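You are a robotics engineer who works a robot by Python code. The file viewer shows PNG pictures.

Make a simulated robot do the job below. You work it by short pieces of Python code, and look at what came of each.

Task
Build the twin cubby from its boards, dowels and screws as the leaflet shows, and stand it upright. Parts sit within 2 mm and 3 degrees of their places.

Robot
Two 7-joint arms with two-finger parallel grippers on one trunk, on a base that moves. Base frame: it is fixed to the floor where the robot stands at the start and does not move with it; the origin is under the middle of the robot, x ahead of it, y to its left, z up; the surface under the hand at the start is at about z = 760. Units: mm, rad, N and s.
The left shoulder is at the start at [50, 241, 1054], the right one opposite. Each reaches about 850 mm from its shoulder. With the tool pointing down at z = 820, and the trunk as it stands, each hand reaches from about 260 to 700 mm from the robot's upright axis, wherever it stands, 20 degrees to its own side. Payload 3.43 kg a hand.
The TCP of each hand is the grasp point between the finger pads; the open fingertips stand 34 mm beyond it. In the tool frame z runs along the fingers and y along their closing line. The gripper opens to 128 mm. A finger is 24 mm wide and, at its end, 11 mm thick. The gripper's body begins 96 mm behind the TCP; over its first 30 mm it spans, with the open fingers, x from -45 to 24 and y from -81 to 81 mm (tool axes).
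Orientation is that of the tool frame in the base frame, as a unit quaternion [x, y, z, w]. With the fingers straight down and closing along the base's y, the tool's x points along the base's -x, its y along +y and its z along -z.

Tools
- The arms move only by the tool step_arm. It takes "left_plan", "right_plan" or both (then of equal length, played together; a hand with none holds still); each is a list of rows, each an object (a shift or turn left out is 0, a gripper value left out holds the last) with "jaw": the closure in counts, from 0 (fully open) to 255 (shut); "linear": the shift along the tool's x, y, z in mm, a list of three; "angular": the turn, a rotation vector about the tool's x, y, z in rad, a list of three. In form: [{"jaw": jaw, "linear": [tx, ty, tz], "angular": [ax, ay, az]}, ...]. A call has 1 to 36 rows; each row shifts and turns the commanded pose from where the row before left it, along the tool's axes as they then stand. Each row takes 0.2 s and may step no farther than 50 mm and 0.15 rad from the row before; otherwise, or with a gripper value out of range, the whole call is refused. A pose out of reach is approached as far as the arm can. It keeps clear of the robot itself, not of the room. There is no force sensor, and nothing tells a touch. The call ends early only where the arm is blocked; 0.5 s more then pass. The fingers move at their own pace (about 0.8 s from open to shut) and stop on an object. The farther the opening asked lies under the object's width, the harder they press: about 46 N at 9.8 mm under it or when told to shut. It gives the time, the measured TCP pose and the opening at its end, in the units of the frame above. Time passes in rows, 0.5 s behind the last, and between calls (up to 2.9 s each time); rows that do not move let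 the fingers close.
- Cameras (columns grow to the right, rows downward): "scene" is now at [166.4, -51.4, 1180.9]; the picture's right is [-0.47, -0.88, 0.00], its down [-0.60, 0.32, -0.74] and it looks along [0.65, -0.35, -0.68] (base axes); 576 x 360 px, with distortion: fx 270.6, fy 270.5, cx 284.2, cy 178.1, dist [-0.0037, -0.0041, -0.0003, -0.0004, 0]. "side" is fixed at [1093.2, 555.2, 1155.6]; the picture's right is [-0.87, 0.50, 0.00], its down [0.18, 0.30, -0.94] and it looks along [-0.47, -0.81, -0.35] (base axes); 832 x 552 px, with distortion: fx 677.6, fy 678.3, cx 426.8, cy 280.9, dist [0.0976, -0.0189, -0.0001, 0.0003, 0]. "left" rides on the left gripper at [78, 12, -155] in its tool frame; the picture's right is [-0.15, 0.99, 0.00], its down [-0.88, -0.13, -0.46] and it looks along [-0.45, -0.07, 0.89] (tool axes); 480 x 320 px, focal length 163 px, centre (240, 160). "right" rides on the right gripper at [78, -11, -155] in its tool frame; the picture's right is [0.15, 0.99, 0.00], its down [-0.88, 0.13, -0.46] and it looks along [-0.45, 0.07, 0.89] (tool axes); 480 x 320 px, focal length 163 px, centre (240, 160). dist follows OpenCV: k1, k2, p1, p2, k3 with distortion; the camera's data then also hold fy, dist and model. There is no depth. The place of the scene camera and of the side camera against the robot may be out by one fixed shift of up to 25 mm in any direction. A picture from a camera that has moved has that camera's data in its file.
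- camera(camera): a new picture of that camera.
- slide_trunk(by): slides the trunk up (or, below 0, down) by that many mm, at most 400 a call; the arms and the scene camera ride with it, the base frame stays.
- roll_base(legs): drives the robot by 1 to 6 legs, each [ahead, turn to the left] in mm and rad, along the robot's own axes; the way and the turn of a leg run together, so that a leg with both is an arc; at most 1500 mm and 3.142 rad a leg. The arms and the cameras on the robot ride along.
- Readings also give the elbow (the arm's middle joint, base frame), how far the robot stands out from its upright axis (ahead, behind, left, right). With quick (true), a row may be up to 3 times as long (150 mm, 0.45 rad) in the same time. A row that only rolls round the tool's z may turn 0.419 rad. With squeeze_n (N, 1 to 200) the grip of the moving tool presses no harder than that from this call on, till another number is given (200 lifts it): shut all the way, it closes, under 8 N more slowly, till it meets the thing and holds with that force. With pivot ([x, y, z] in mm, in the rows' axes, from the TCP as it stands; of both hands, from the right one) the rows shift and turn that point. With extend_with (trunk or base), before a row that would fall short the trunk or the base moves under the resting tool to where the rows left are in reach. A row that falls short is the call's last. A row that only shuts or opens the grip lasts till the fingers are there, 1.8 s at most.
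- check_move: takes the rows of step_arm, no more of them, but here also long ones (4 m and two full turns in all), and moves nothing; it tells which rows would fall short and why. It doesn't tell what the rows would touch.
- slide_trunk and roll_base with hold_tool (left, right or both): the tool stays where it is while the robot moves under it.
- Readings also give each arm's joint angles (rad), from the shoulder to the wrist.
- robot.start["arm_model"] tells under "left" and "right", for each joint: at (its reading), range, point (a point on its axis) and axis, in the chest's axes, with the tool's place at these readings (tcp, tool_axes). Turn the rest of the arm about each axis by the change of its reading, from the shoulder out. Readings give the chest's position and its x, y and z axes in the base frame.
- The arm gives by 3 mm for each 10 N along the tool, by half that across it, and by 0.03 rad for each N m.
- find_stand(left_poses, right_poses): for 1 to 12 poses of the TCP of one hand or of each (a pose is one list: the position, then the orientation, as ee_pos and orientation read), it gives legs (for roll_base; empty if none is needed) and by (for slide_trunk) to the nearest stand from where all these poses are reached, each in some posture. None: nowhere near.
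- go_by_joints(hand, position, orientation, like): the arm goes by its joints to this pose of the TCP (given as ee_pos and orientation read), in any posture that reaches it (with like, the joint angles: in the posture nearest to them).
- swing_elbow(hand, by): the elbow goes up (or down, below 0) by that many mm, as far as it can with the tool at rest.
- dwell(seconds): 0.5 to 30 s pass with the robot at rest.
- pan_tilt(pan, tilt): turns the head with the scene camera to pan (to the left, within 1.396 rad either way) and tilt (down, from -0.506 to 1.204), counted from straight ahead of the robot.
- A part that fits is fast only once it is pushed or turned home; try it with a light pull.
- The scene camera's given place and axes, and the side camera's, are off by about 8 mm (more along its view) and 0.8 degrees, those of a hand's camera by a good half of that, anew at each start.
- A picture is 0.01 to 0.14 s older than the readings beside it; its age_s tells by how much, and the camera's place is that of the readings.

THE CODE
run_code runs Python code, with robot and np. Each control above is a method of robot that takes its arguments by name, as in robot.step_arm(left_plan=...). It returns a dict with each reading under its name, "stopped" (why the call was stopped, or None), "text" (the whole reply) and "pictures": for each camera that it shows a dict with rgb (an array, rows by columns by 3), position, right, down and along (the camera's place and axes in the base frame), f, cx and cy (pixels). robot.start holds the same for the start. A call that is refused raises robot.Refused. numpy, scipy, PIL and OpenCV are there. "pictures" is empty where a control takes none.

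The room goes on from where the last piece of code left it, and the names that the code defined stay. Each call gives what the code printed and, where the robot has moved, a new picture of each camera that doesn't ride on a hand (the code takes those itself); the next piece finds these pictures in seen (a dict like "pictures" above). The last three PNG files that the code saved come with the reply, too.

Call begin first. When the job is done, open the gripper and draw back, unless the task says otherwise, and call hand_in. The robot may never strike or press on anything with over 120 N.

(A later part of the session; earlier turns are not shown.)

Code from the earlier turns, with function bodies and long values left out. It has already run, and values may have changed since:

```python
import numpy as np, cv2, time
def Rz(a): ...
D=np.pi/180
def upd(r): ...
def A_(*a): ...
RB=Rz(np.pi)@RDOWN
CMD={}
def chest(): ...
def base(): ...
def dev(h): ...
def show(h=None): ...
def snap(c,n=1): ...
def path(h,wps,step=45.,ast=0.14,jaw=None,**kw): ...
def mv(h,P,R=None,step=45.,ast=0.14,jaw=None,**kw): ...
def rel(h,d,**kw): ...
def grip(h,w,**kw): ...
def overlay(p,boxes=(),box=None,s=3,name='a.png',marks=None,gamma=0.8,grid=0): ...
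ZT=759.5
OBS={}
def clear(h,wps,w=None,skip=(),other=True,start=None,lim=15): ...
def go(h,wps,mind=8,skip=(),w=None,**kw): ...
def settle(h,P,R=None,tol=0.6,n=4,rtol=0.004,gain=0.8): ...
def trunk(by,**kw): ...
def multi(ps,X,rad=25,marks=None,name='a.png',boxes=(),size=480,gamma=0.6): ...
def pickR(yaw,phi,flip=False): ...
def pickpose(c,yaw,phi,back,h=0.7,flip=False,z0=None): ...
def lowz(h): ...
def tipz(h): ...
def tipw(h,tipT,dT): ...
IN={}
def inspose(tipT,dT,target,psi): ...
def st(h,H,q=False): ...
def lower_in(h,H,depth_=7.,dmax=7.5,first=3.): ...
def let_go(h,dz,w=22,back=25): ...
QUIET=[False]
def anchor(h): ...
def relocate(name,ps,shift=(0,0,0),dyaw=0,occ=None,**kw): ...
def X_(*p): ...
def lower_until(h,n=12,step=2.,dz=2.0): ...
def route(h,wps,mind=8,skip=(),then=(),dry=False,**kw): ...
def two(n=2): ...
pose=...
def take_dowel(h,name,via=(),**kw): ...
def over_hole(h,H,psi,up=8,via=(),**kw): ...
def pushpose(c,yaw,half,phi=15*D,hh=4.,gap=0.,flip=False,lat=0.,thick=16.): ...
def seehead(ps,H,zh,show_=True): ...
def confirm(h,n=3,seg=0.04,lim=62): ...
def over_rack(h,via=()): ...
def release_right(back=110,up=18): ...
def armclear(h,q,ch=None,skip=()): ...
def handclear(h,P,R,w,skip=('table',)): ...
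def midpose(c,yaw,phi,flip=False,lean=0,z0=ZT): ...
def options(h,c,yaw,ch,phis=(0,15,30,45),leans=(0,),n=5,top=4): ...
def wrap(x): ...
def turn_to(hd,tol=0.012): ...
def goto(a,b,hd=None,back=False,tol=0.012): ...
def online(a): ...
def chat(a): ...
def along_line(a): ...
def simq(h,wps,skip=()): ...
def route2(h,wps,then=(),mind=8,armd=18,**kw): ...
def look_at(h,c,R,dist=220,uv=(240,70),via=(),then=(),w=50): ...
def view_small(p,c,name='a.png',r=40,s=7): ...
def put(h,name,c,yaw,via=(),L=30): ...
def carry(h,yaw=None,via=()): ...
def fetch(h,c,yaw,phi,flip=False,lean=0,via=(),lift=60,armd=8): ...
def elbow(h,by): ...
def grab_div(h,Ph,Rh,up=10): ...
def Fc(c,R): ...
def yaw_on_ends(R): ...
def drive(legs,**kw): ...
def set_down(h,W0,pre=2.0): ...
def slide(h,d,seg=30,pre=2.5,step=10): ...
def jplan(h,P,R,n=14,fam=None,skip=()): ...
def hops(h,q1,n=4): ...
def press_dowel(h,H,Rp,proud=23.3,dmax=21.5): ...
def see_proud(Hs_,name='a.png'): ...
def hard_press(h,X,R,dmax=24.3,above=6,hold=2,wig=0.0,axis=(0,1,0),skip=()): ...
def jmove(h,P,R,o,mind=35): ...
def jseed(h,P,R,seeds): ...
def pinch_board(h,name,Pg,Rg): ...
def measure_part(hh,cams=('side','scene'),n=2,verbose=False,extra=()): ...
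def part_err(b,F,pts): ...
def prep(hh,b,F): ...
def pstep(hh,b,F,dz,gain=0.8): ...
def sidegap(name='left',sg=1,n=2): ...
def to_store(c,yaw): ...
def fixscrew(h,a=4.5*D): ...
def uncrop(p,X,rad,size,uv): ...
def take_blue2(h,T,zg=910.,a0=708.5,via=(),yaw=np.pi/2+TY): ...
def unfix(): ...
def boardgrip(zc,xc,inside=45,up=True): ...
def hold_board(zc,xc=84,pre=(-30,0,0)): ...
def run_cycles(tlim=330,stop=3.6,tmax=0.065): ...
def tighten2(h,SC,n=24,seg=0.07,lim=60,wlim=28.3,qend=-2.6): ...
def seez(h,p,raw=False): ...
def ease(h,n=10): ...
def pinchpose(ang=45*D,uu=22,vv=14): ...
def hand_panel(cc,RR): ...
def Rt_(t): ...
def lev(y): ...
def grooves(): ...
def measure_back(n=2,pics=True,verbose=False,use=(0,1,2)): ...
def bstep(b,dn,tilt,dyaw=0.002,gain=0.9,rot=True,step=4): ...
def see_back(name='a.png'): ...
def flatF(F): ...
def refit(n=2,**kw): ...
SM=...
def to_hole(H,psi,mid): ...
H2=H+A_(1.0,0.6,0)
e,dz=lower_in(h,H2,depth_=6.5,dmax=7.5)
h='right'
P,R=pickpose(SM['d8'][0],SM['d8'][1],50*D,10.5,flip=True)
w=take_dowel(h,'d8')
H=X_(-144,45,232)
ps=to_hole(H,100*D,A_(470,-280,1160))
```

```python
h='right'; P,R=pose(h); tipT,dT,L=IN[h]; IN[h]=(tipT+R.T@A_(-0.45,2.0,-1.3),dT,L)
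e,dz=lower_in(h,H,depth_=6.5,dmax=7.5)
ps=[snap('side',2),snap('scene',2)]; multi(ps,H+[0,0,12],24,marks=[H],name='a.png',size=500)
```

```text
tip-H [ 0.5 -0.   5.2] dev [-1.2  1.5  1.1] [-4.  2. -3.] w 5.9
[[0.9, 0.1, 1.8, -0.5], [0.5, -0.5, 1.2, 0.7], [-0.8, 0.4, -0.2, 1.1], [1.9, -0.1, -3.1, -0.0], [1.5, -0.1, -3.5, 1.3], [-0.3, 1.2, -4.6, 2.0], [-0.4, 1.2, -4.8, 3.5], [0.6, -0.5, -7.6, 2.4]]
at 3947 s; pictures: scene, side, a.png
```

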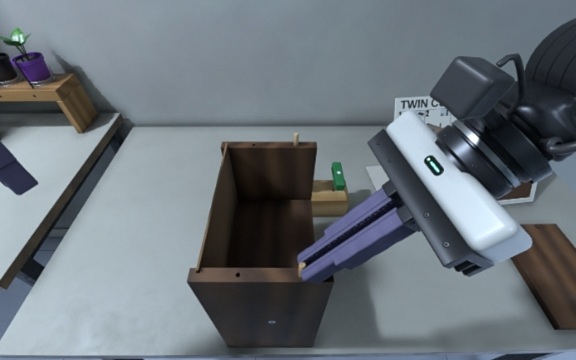

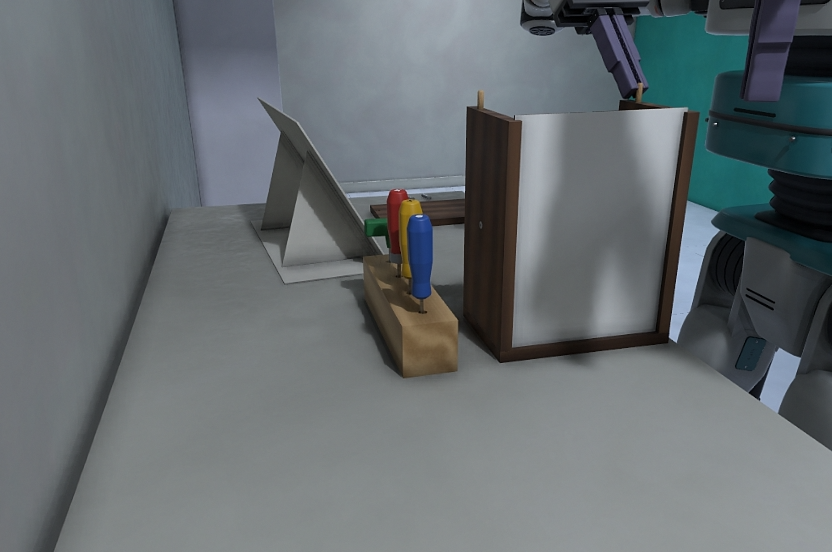

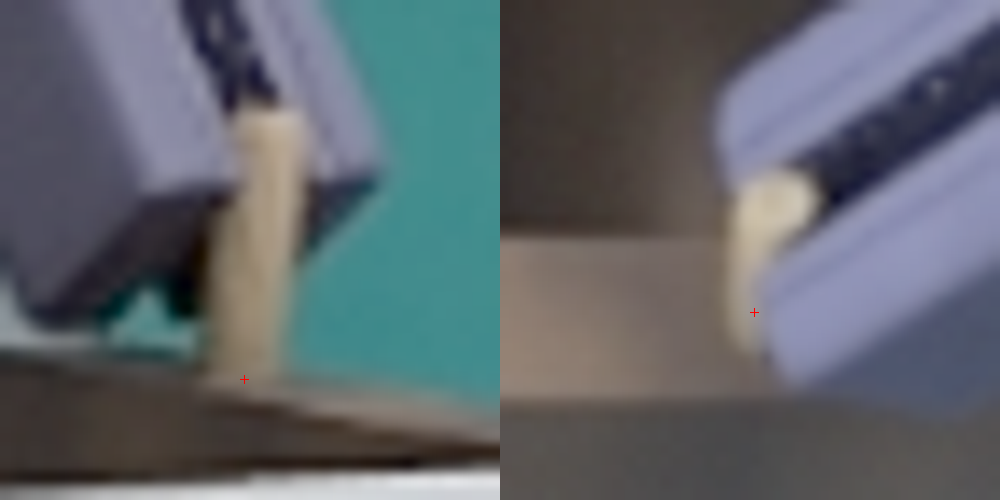

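```python
h='right'; let_go(h,dz); anchor(h); rel(h,(0,-30,15)); anchor(h)
route2(h,[(A_(470,-280,1160),CMD[h][1]),(A_(450,-400,1050),Rz(30*D)@RB)])
ps=refit(2); HF=X_(-144,45,8); HN=X_(-144,45,232); OBS['dowN']=(HN+[0,0,12],np.eye(3),A_(4,4,12.5))
multi(ps,HN+[0,0,12],24,marks=[HN],name='b.png',size=400)
h='left'; anchor(h); grip(h,0); Rp=Rz(60*D)@RB
route2(h,[(A_(540,200,1160),Rp),(HF+[0,0,24+34+30],Rp)],then=[(HF+[0,0,20],Rp)])
OBS.pop('dowF'); settle(h,HF+[0,0,24+34+8],Rp,tol=1.0,n=3); anchor(h)
ps=two(2); multi(ps,HF+[0,0,24],28,marks=[HF+[0,0,24],tipz(h)],name='a.png',size=500); show(h)
```

```text
arm (251, 'wrist', 'asm_top') now (288, 'upper', 'asm_top') q [ 1.35  1.42 -1.11  2.01 -1.5   1.8   0.07]
fitasm n [397, 372] med 0.17 inl 0.91 dx [-0.2 -0.9  0.4]
centre [495.3  18.8 919.5] yaw 0.15
arm (126, 'wrist', 'dowF') now (191, 'wrist', 'dowF') q [ 1.88 -0.04 -1.53  0.91  1.8  -1.78 -1.11]
left p [ 607.8  -25.1 1130.4] x [ 0.5   0.87 -0.01] z [-0.01 -0.   -1.  ] w 0.0 q [ 1.86 -0.02 -1.56  0.95  1.81 -1.74 -1.1 ] elb [ 431.  211. 1312.] dev [0. 0. 0.] [0. 0. 0.]mrad
at 3961 s; pictures: scene, side, b.png, a.png
```

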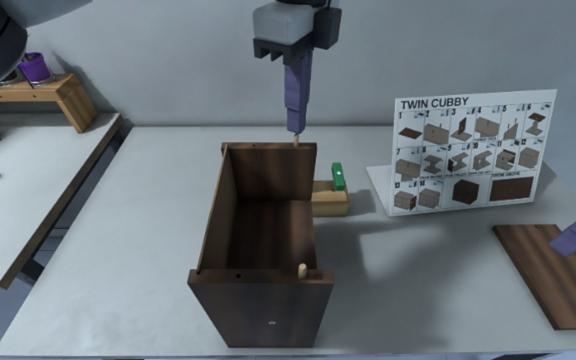

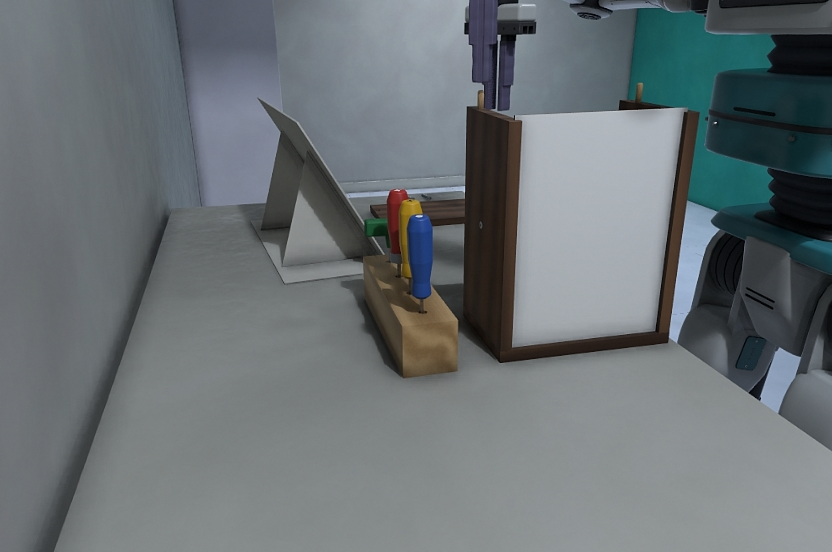

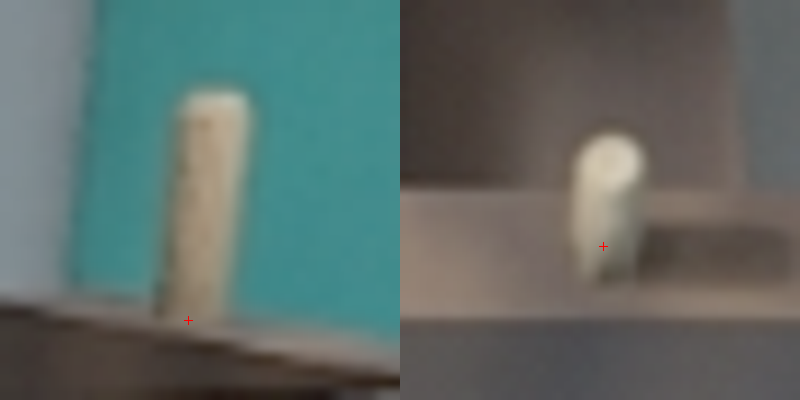

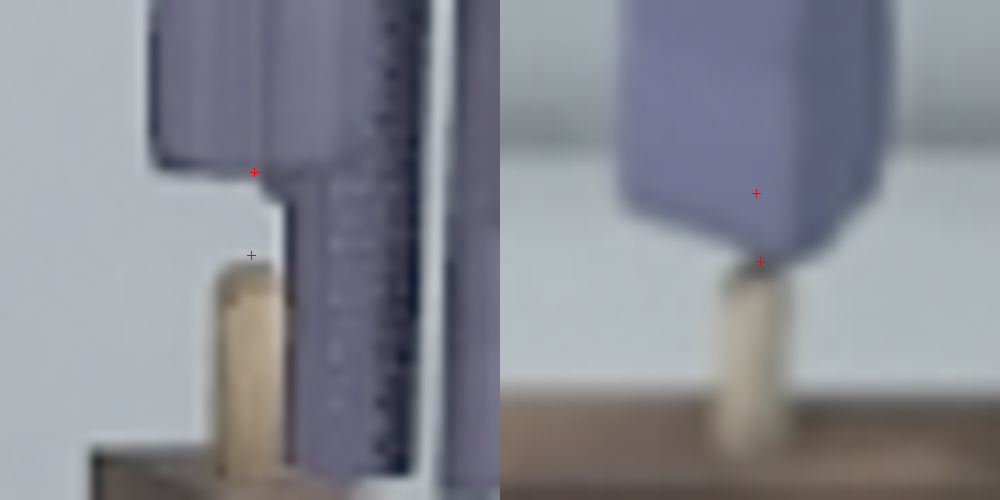

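```python
anchor('right'); route2('right',[(A_(430,-520,1000),Rz(30*D)@RB)])
h='left'; anchor(h); QUIET[0]=True
hard_press(h,HF+[0,0,23.5],Rp,dmax=21,hold=1)
see_proud([(-144,45,8),(-144,45,232)])
```

```text
arm (287, 'upper', 'asm_top') now (287, 'upper', 'asm_top') q [ 1.21  1.64 -1.19  1.83 -1.55  1.58 -0.33]
[[2.5, 0.3], [0.3, 1.1], [0.1, 3.9], [-0.1, 6.7], [-1.2, 8.6], [-3.7, 9.1], [-4.4, 11.4], [-6.7, 12.1], [-6.4, 15.4], [-8.6, 16.2], [-8.8, 19.0], [-9.9, 19.9], [-10.0, 20.9], [-10.1, 20.8]]
[495.35  18.77 919.5 ]
at 3972 s; pictures: scene, side, a.png
```

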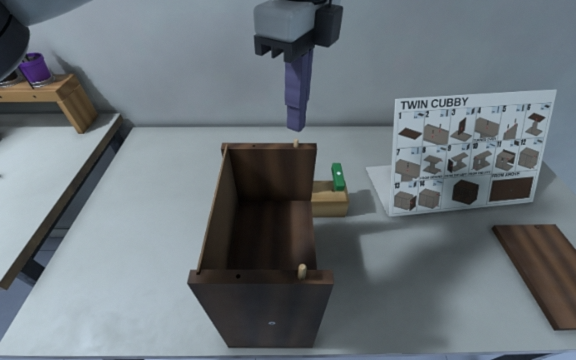

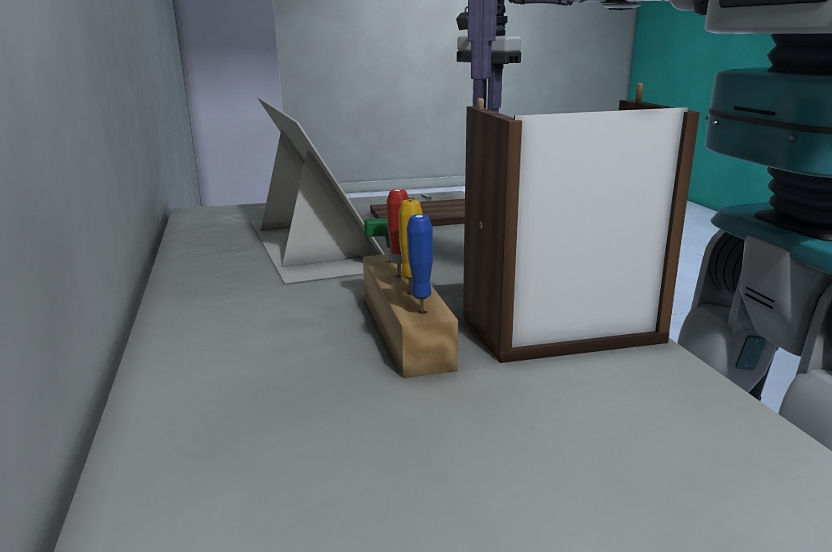

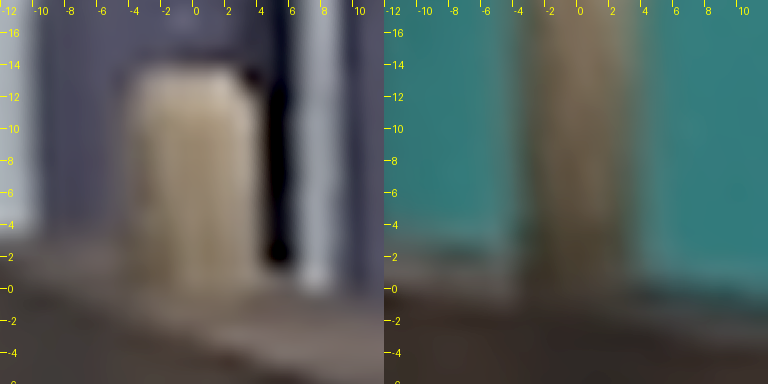

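```python
h='left'; anchor(h); print(tipz(h)-HF); show(h)
hard_press(h,HF+[0,0,13.5],Rp,dmax=23.8,hold=3,wig=1.5,axis=(0,1,0))
see_proud([(-144,45,8),(-144,45,232)])
```

```text
[ 1.55  2.03 37.4 ]
left p [ 608.9  -24.1 1134.9] x [0.5  0.87 0.01] z [ 0.    0.01 -1.  ] w 0.0 q [ 1.86 -0.02 -1.55  0.94  1.79 -1.76 -1.1 ] elb [ 431.  212. 1312.] dev [0. 0. 0.] [0. 0. 0.]mrad
[[2.7, -1.5], [-0.4, -1.6], [-0.1, 1.7], [-0.2, 4.6], [-0.3, 7.5], [-0.3, 10.5], [-0.1, 13.7], [-0.1, 16.7], [-1.2, 18.6], [-1.5, 21.3], [-3.4, 21.9], [-4.0, 23.2], [-4.2, 23.0], [-3.3, 24.7], [-3.3, 24.7], [-3.3, 24.7]]
[495.42  18.81 919.5 ]
at 3986 s; pictures: scene, side, a.png
```

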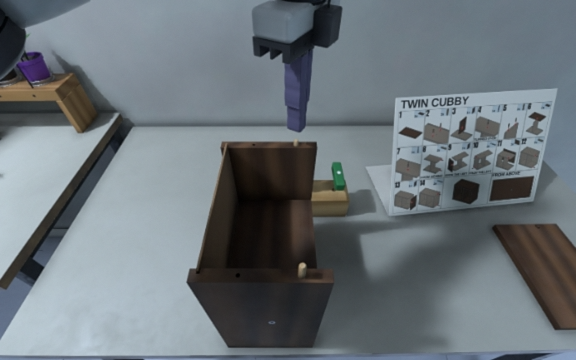

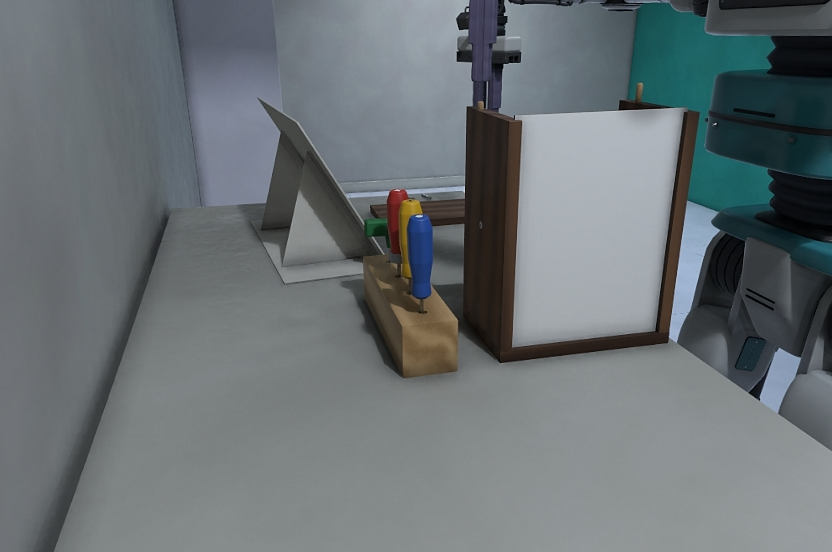

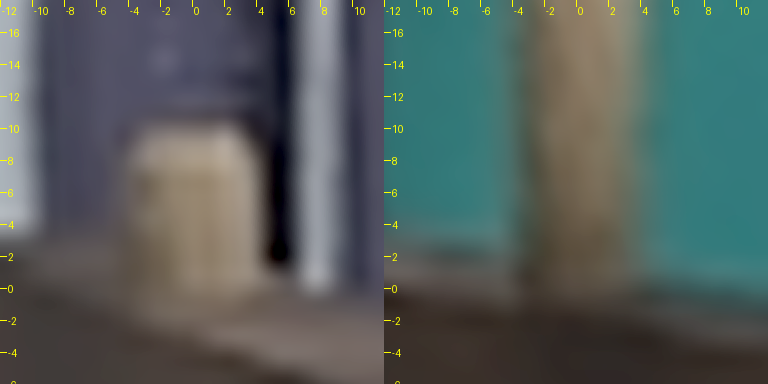

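```python
h='left'; anchor(h); QUIET[0]=False; HF=X_(-144,45,8); HN=X_(-144,45,232); OBS['dowF']=(HF+[0,0,5],np.eye(3),A_(4,4,5))
Rp=Rz(60*D)@RB
route2(h,[(HN+[40,30,26+34+25],Rp),(HN+[0,0,26+34+20],Rp)],then=[(HN+[0,0,20],Rp)])
OBS.pop('dowN'); settle(h,HN+[0,0,26+34+7],Rp,tol=1.0,n=3); anchor(h)
ps=two(2); multi(ps,HN+[0,0,22],28,marks=[HN,HN+[0,0,25],tipz(h)],name='a.png',size=500); show(h)
```

```text
arm (126, 'wrist', 'dowN') now (187, 'wrist', 'dowN') q [ 1.97  0.17 -1.42  1.87  2.01 -1.65 -0.34]
left p [ 383.4  -26.9 1130.2] x [ 0.5   0.87 -0.  ] z [-0. -0. -1.] w 0.0 q [ 1.95  0.18 -1.44  1.89  1.99 -1.63 -0.33] elb [ 421.  272. 1339.] dev [0. 0. 0.] [0. 0. 0.]mrad
at 3990 s; pictures: scene, side, a.png
```

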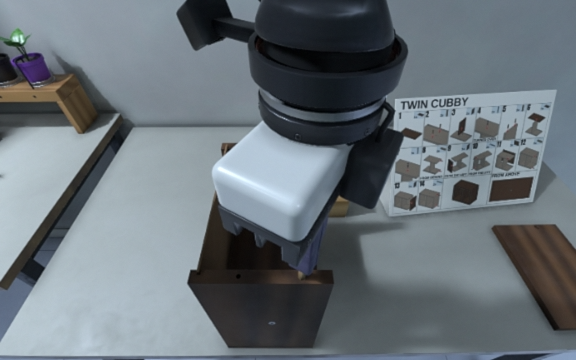

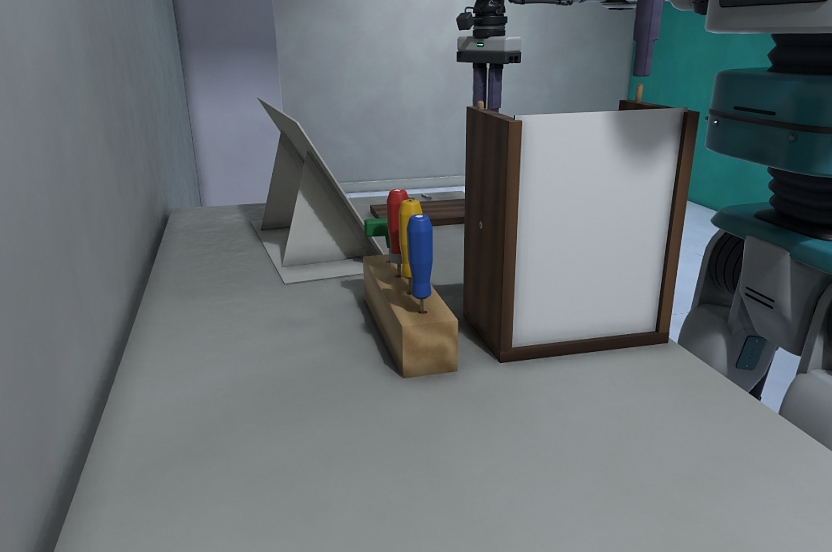

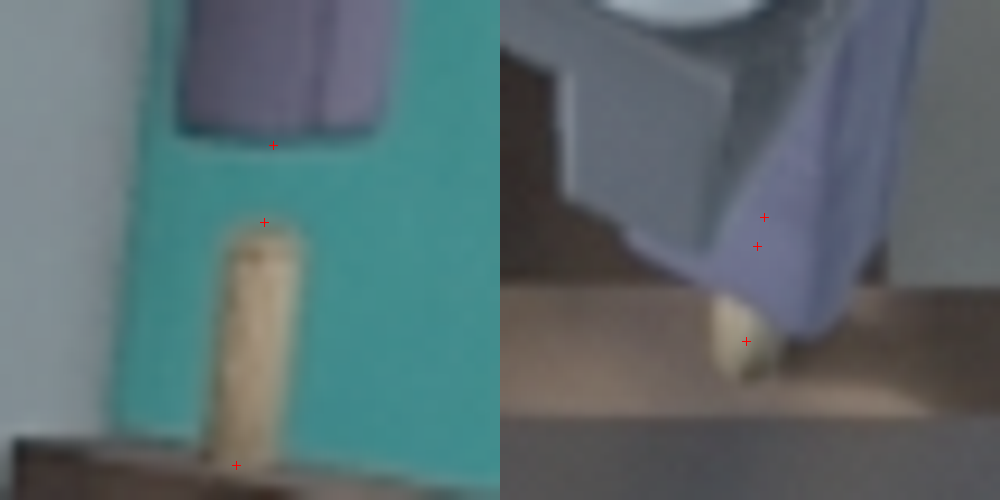

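```python
h='left'; QUIET[0]=True
hard_press(h,HN+[0,0,24],Rp,dmax=22,hold=1)
see_proud([(-144,45,8),(-144,45,232)]); QUIET[0]=False
```

```text
[[2.5, 0.9], [0.2, 1.6], [-0.5, 3.9], [-0.3, 7.1], [-3.2, 7.2], [-3.9, 9.5], [-6.1, 10.3], [-7.2, 12.2], [-8.8, 13.6], [-9.6, 15.8], [-12.3, 16.1], [-12.8, 18.6], [-14.0, 20.4], [-14.6, 21.4], [-14.6, 21.4]]
[495.32  18.57 919.5 ]
at 4002 s; pictures: scene, side, a.png
```

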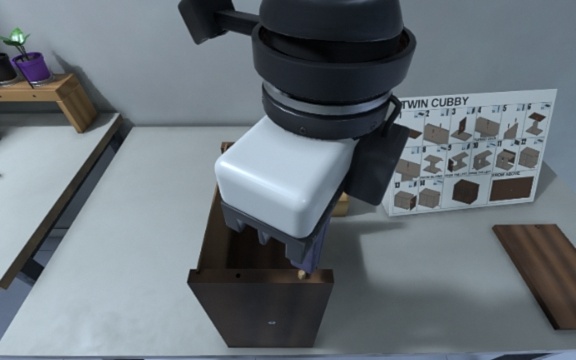

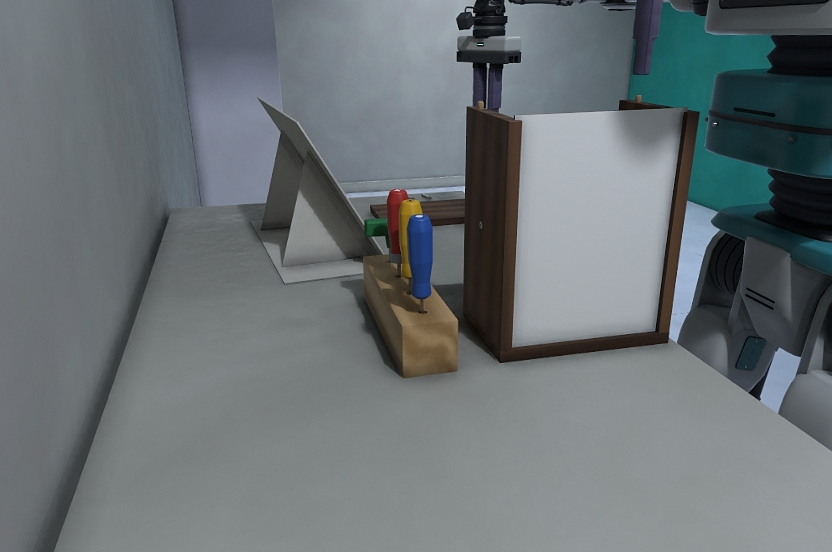

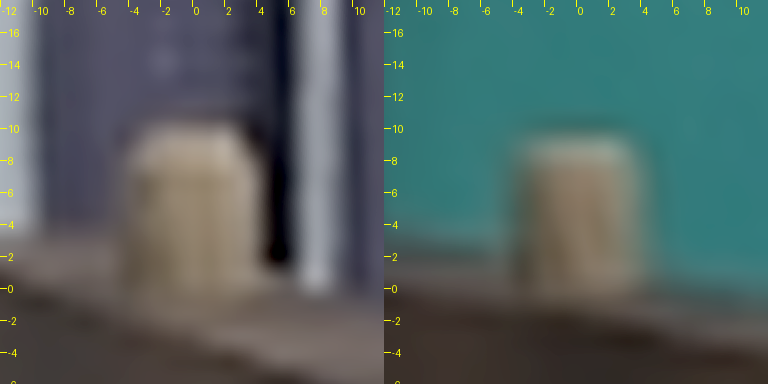

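```python
h='left'; anchor(h); HN=X_(-144,45,232); OBS['dowN']=(HN+[0,0,5],np.eye(3),A_(4,4,5))
route2(h,[(HN+[30,40,90],Rp),(A_(480,330,1150),Rz(90*D)@RB)])
r=upd(robot.pan_tilt(pan=-0.75,tilt=0.8))
h='right'; anchor(h); route2(h,[(A_(450,-380,1050),Rz(0*D)@RB)]); grip(h,110)
ps=[snap('scene',2),snap('side',2)]; print(OBS['S2'])
b=relocate('S2',ps[:1],rxy=9,ryaw=4*D); overlay(ps[0],[b],s=2,name='a.png'); show(h)
```

```text
arm (215, 'wrist', 'dowN') now (265, 'upper', 'asm_top') q [ 1.92  1.16 -1.46  1.88  1.85 -1.94 -0.79]
dev jump right [0. 0. 0.] [-4.9  3.1  2.6] rows 4
arm (288, 'upper', 'asm_top') now (290, 'upper', 'asm_top') q [ 1.28  1.38 -1.04  2.08 -1.5   1.81  0.69]
(array([ 526.35, -624.21,  767.5 ]), array([[ 1.  , -0.02,  0.  ],
       [ 0.02,  1.  ,  0.  ],
       [ 0.  ,  0.  ,  1.  ]]), array([120.,  80.,   8.]))
fitbox n 169 med 0.09 inl 1.00 dx [ 0.5 -0.3 -0.1] sd [0.2 0.3 0.3]
S2 [ 520.8 -618.5  767.5] yaw 0.9
right p [ 444.8 -376.7 1052.9] x [ 1.   -0.01  0.  ] z [ 0.  0. -1.] w 109.8 q [ 1.28  1.39 -1.04  2.08 -1.5   1.81  0.69] elb [ 205. -547. 1216.] dev [-0.2  0.1  0.3] [ 6.  1. -2.]mrad
at 4008 s; pictures: scene, side, a.png
```

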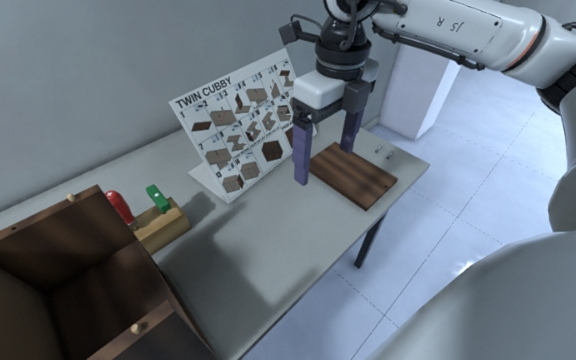

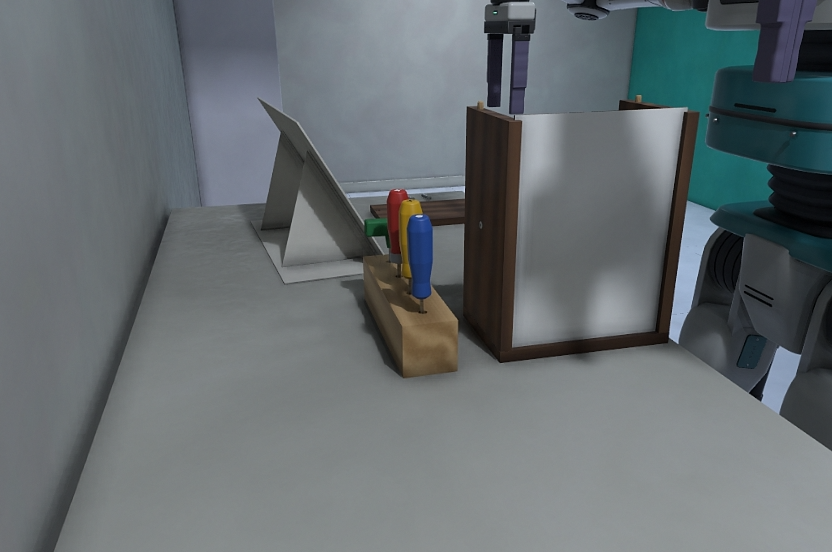

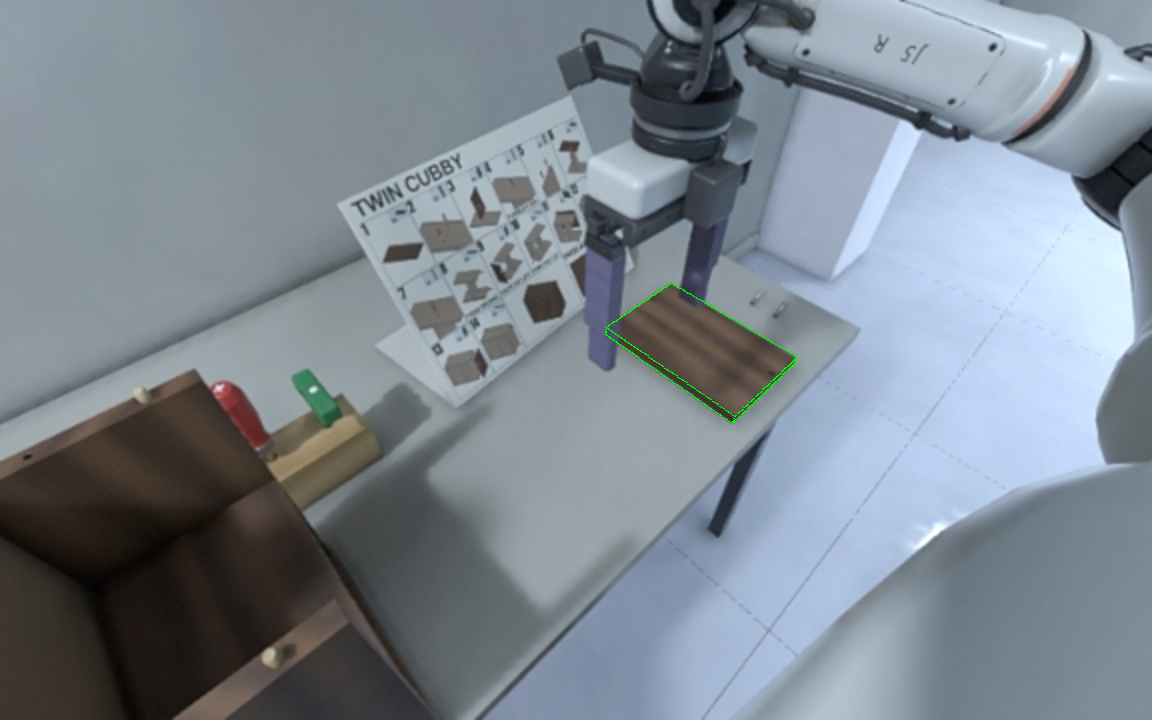

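```python
h='right'; OFFS=A_(526.35,-624.2,767.5)-OBS['S2'][0]; OBS['S2']=(OBS['S2'][0]+OFFS,OBS['S2'][1],OBS['S2'][2])
def seeS2(shift=(0,0,0),dyaw=0,rxy=24,ryaw=14*D,name='a.png'):
    p=snap('scene',2); c,R,hf=OBS['S2']; OBS['S2']=(c-OFFS,R,hf)
    b=relocate('S2',[p],shift=shift,dyaw=dyaw,rxy=rxy,ryaw=ryaw); overlay(p,[b],s=2,name=name); OBS['S2']=(b[0]+OFFS,b[1],b[2]); print('S2',OBS['S2'][0].round(1))
c=OBS['S2'][0]; R1=Rz(-20*D)@RB; P1=A_(c[0],c[1],ZT+16+34)
route2(h,[(P1+[0,0,40],R1)],then=[(P1,R1),(P1+[-50,110,0],Rz(70*D)@RB)])
go(h,[(P1+[0,0,8],R1)],mind=4,step=15); settle(h,P1+[0,0,6],R1,tol=1.0,n=3,rtol=0.003); anchor(h)
QUIET[0]=True; d=lower_until(h,n=10,step=2,dz=3.5); print(d,lowz(h)-ZT)
mv(h,CMD[h][0]+[-10,25,0],Rz(10*D)@CMD[h][1],step=6,ast=0.04); print(dev(h))
seeS2(shift=(-5,12,0),dyaw=5*D)
```

```text
arm (165, 'wrist', 'S2') now (204, 'wrist', 'S2') q [ 1.01  1.14 -1.17  0.87 -1.66  1.34  0.04]
4.199999999999932 15.699780166145501
(array([-0.07, -2.72,  5.9 ]), array([-0., -0., -0.]))
fitbox n 167 med 0.08 inl 1.00 dx [ 0.9 -0.  -3.9] sd [0.2 0.2 0.3]
S2 [ 519.8 -615.6  767.5] yaw 1.6
S2 [ 525.3 -621.2  767.5]
at 4017 s; pictures: scene, side, a.png
```

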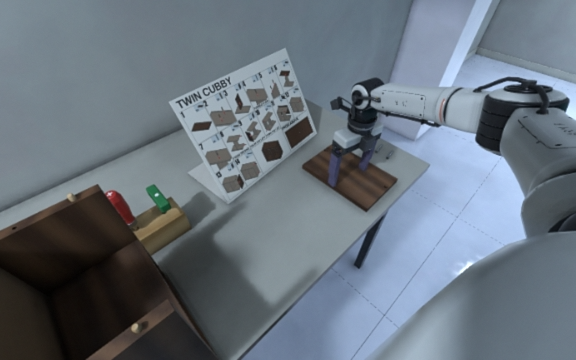

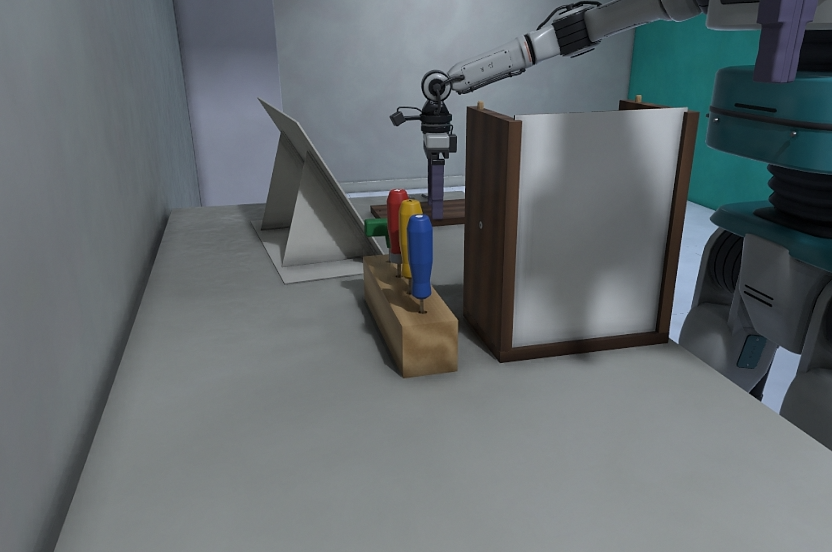

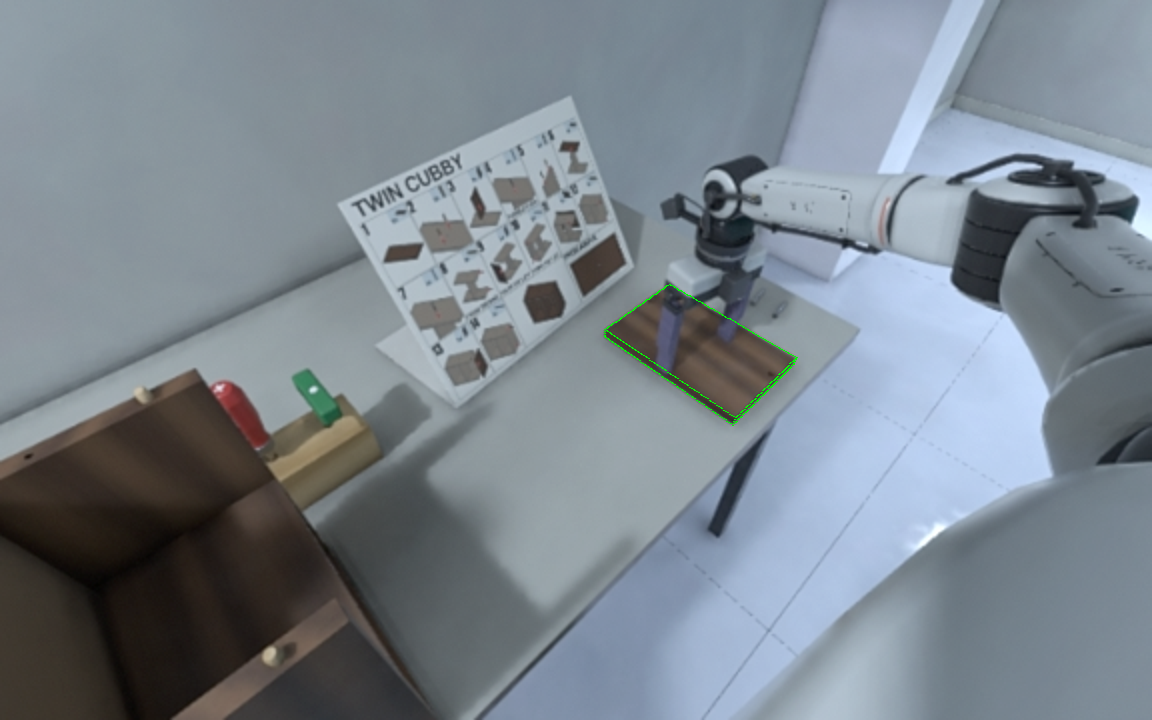

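```python
h='right'; rel(h,(0,0,60),step=20); anchor(h); QUIET[0]=False
route2(h,[(A_(440,-560,900),Rz(30*D)@RB)]); grip(h,0)
drive([[160-base()[0],0]]); seeS2(rxy=9,ryaw=4*D)
def thS2(): R=OBS['S2'][1]; return np.arctan2(R[1,0],R[0,0])
def edgepose(c,th,side,lat,gap,phi,flip):
    return pushpose(c,th+side*np.pi/2,80.,phi=phi,hh=4.,gap=gap,flip=flip,lat=lat)
c=OBS['S2'][0]; th=thS2()
W0=edgepose(c,th,-1,100,7,25*D,True)
def arc(c,th,side,lat,r,ang,phi,flip,n=4):
    # rotation about a centre on the long axis, r from the middle on the side away from the fingers
    sx=np.sign(lat)*(-side); O=c-sx*r*A_(np.cos(th),np.sin(th),0); W=[]
    for i in range(1,n+1):
        a=ang*i/n; W.append(edgepose(O+Rz(a)@(c-O),th+a,side,lat,0,phi,flip))
    return W
W=arc(c,th,-1,100,150,60*D,25*D,True,6); print(W0[0],[w[0].round(0).tolist() for w in W])
print(route(h,[(W0[0]+[0,0,45],W0[1])],then=[W0]+W,dry=True) is not None, clear(h,[W0]+W,start=(W0[0]+[0,0,45],W0[1]),skip=('table',),lim=40))
```

```text
arm (239, 'wrist', 'S2') now (256, 'wrist', 'S2') q [ 0.87  1.57 -1.16  1.62 -1.59  1.28 -0.48]
base [157.9    0.71  -0.01] 
fitbox n 187 med 0.07 inl 1.00 dx [-0.1 -0.1  0.1] sd [0.2 0.2 0.2]
S2 [ 519.7 -615.6  767.5] yaw 1.7
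S2 [ 525.2 -621.3  767.5]
[ 627.76 -707.42  799.39] [[637.0, -655.0, 799.0], [638.0, -610.0, 799.0], [631.0, -564.0, 799.0], [617.0, -521.0, 799.0], [595.0, -480.0, 799.0], [566.0, -445.0, 799.0]]
True {'S2': (-6.9, 'tip-', 4)}
at 4023 s; pictures: scene, side, a.png
```

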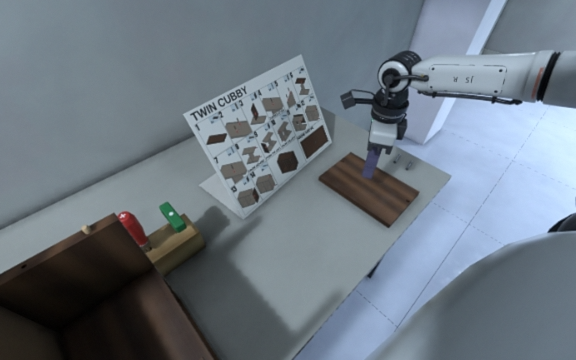

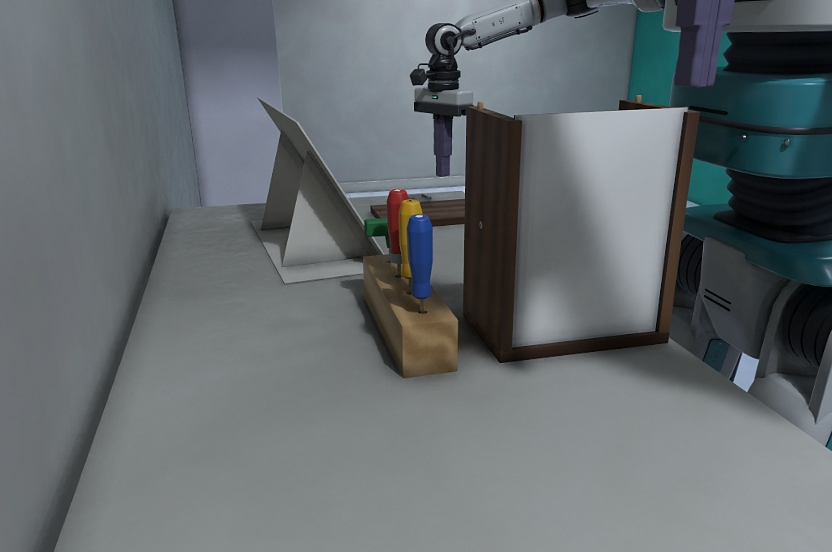

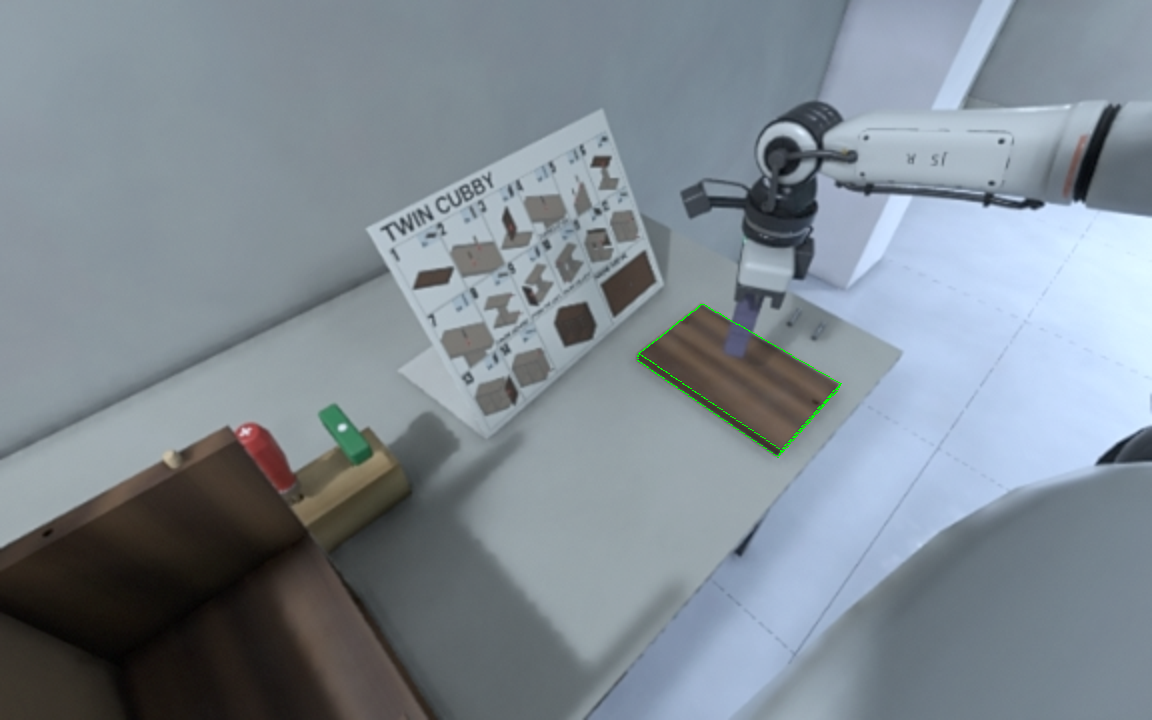

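```python
h='right'; anchor(h)
route2(h,[(W0[0]+[0,0,45],W0[1])],then=[W0]+W); settle(h,W0[0]+[0,0,45],W0[1],tol=1.2,n=2); anchor(h)
go(h,[(W0[0]+[0,0,5],W0[1])],mind=2.5,step=20); settle(h,W0[0],W0[1],tol=1.0,n=3); anchor(h); print('low',lowz(h)-ZT)
def pushloop(side,lat,phi,flip,goal,amin=440,r=170,seg=12*D,nmax=6):
    for i in range(nmax):
        c=OBS['S2'][0]; th=thS2()
        if th>goal-2*D or c[0]<amin: break
        a=min(seg,goal-th); W=arc(c,th,side,lat,r,a,phi,flip,2)
        go(h,W,mind=2,skip=('S2',),step=10,ast=0.06)
        sx=np.sign(lat)*(-side); O=c-sx*r*A_(np.cos(th),np.sin(th),0)
        seeS2(shift=O+Rz(a)@(c-O)-c,dyaw=a*0.85,rxy=15,ryaw=6*D); print('  low',round(lowz(h)-ZT,1),dev(h)[0].round(1))
pushloop(-1,100,25*D,True,60*D,amin=455)
```

```text
arm (127, 'wrist', 'leaflet') now (152, 'wrist', 'leaflet') q [ 1.03  1.03 -1.23  0.77 -2.12  1.18 -1.75]
low 3.52608632582519
fitbox n 183 med 0.09 inl 1.00 dx [-0.8 -1.1  0.1] sd [0.2 0.2 0.3]
S2 [ 514.1 -584.5  767.5] yaw 13.9
S2 [ 519.7 -590.2  767.5]
  low 5.7 [ 0.7 -2.9  1.7]
fitbox n 179 med 0.09 inl 0.99 dx [ 0.6 -1.6 -0.5] sd [0.2 0.2 0.2]
S2 [ 502.6 -555.8  767.5] yaw 25.8
S2 [ 508.1 -561.4  767.5]
  low 7.7 [ 1.1 -2.   3.7]
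fitbox n 181 med 0.08 inl 1.00 dx [ 1.5  0.6 -0.6] sd [0.2 0.2 0.2]
S2 [ 485.4 -530.9  767.5] yaw 37.7
S2 [ 490.9 -536.6  767.5]
  low 6.6 [ 0.1 -5.6  2.6]
fitbox n 173 med 0.08 inl 1.00 dx [-0.4  1.6  1. ] sd [0.2 0.2 0.2]
S2 [ 463.4 -509.7  767.5] yaw 50.5
S2 [ 468.9 -515.4  767.5]
  low 6.8 [ 1.6 -1.3  2.8]
fitbox n 169 med 0.07 inl 0.99 dx [ 1.2 -1.8  1.3] sd [0.2 0.2 0.2]
S2 [ 441.5 -498.4  767.5] yaw 61.3
S2 [ 447.1 -504.1  767.5]
  low 5.9 [-0.6 -1.4  1.9]
at 4037 s; pictures: scene, side, a.png
```

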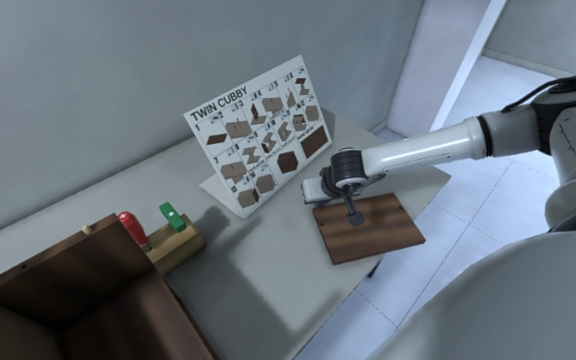

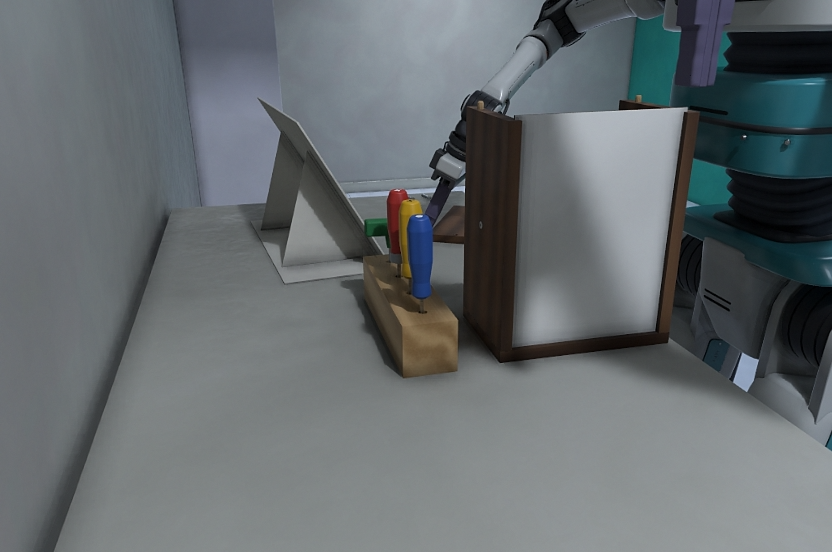

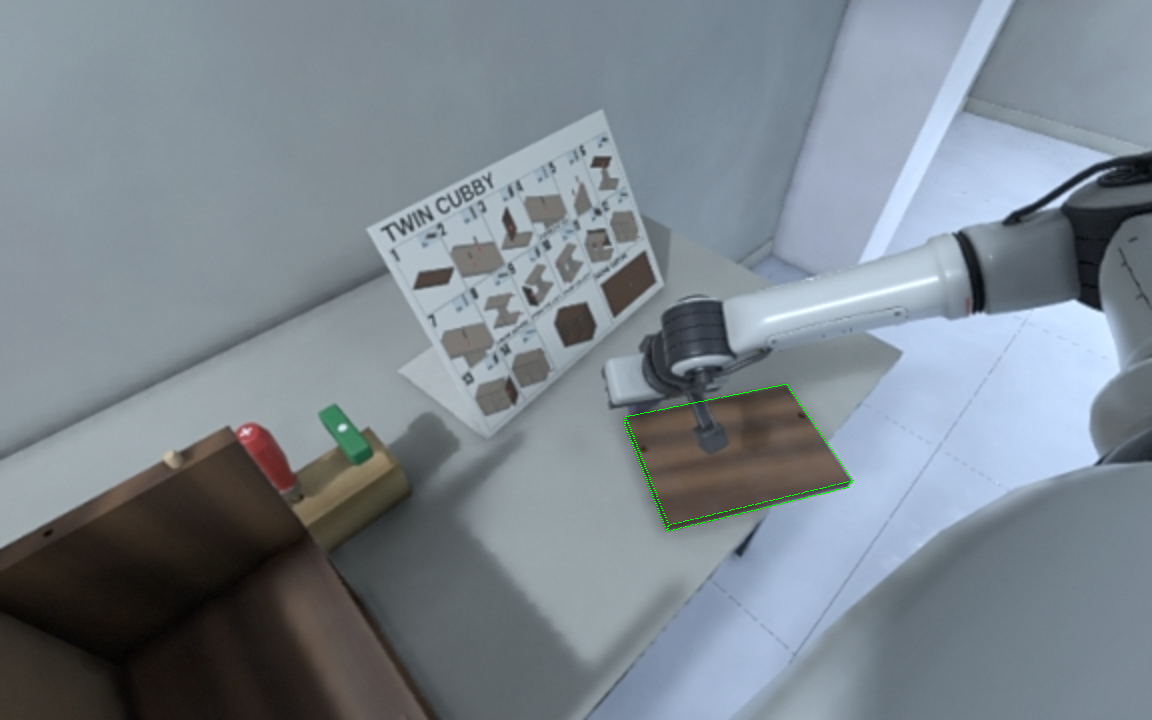

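```python
h='right'; z=CMD[h][1][:,2]; d=A_(np.cos(thS2()-np.pi/2),np.sin(thS2()-np.pi/2),0)
path(h,[(CMD[h][0]+d*8+[0,0,3],None),(CMD[h][0]+d*8+[0,0,70],None)],step=20); anchor(h); show(h)
c=OBS['S2'][0]; th=thS2(); W0=edgepose(c,th,1,100,8,5*D,True); W=arc(c,th,1,100,170,30*D,5*D,True,3)
route2(h,[(W0[0]+[0,0,60],W0[1])],then=[W0]+W); settle(h,W0[0]+[0,0,45],W0[1],tol=1.2,n=2); anchor(h)
go(h,[(W0[0]+[0,0,5],W0[1])],mind=2.5,step=20); settle(h,W0[0]+[0,0,1],W0[1],tol=1.0,n=3); anchor(h); print('low',lowz(h)-ZT)
pushloop(1,100,5*D,True,89*D,amin=400,seg=10*D)
```

```text
right p [ 574.3 -456.9  872.2] x [-0.78  0.46 -0.42] z [ 0.37 -0.21 -0.91] w 0.0 q [ 0.84  1.46 -1.28  2.03 -2.3   1.06 -1.82] elb [ 246. -552. 1198.] dev [0. 0. 0.] [0. 0. 0.]mrad
arm (153, 'wrist', 'S2') now (212, 'wrist', 'S2') q [ 0.81  2.01 -1.6   2.   -1.52  0.85  0.45]
low 4.6931761142492405
fitbox n 183 med 0.07 inl 1.00 dx [ 1.2 -1.7  0.8] sd [0.2 0.2 0.2]
S2 [ 466.9 -506.1  767.5] yaw 72.2
S2 [ 472.4 -511.7  767.5]
  low 4.4 [0.6 1.1 0.5]
fitbox n 185 med 0.06 inl 1.00 dx [-1.2 -0.3  0.2] sd [0.1 0.2 0.2]
S2 [ 494.6 -509.9  767.5] yaw 82.8
S2 [ 500.1 -515.5  767.5]
  low 4.9 [0.9 1.2 1. ]
fitbox n 187 med 0.07 inl 1.00 dx [-1.2 -1.  -1.1] sd [0.1 0.2 0.2]
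S2 [ 511.7 -509.1  767.5] yaw 89.5
S2 [ 517.2 -514.8  767.5]
  low 4.1 [-1.1  1.1  0.1]
at 4053 s; pictures: scene, side, a.png
```

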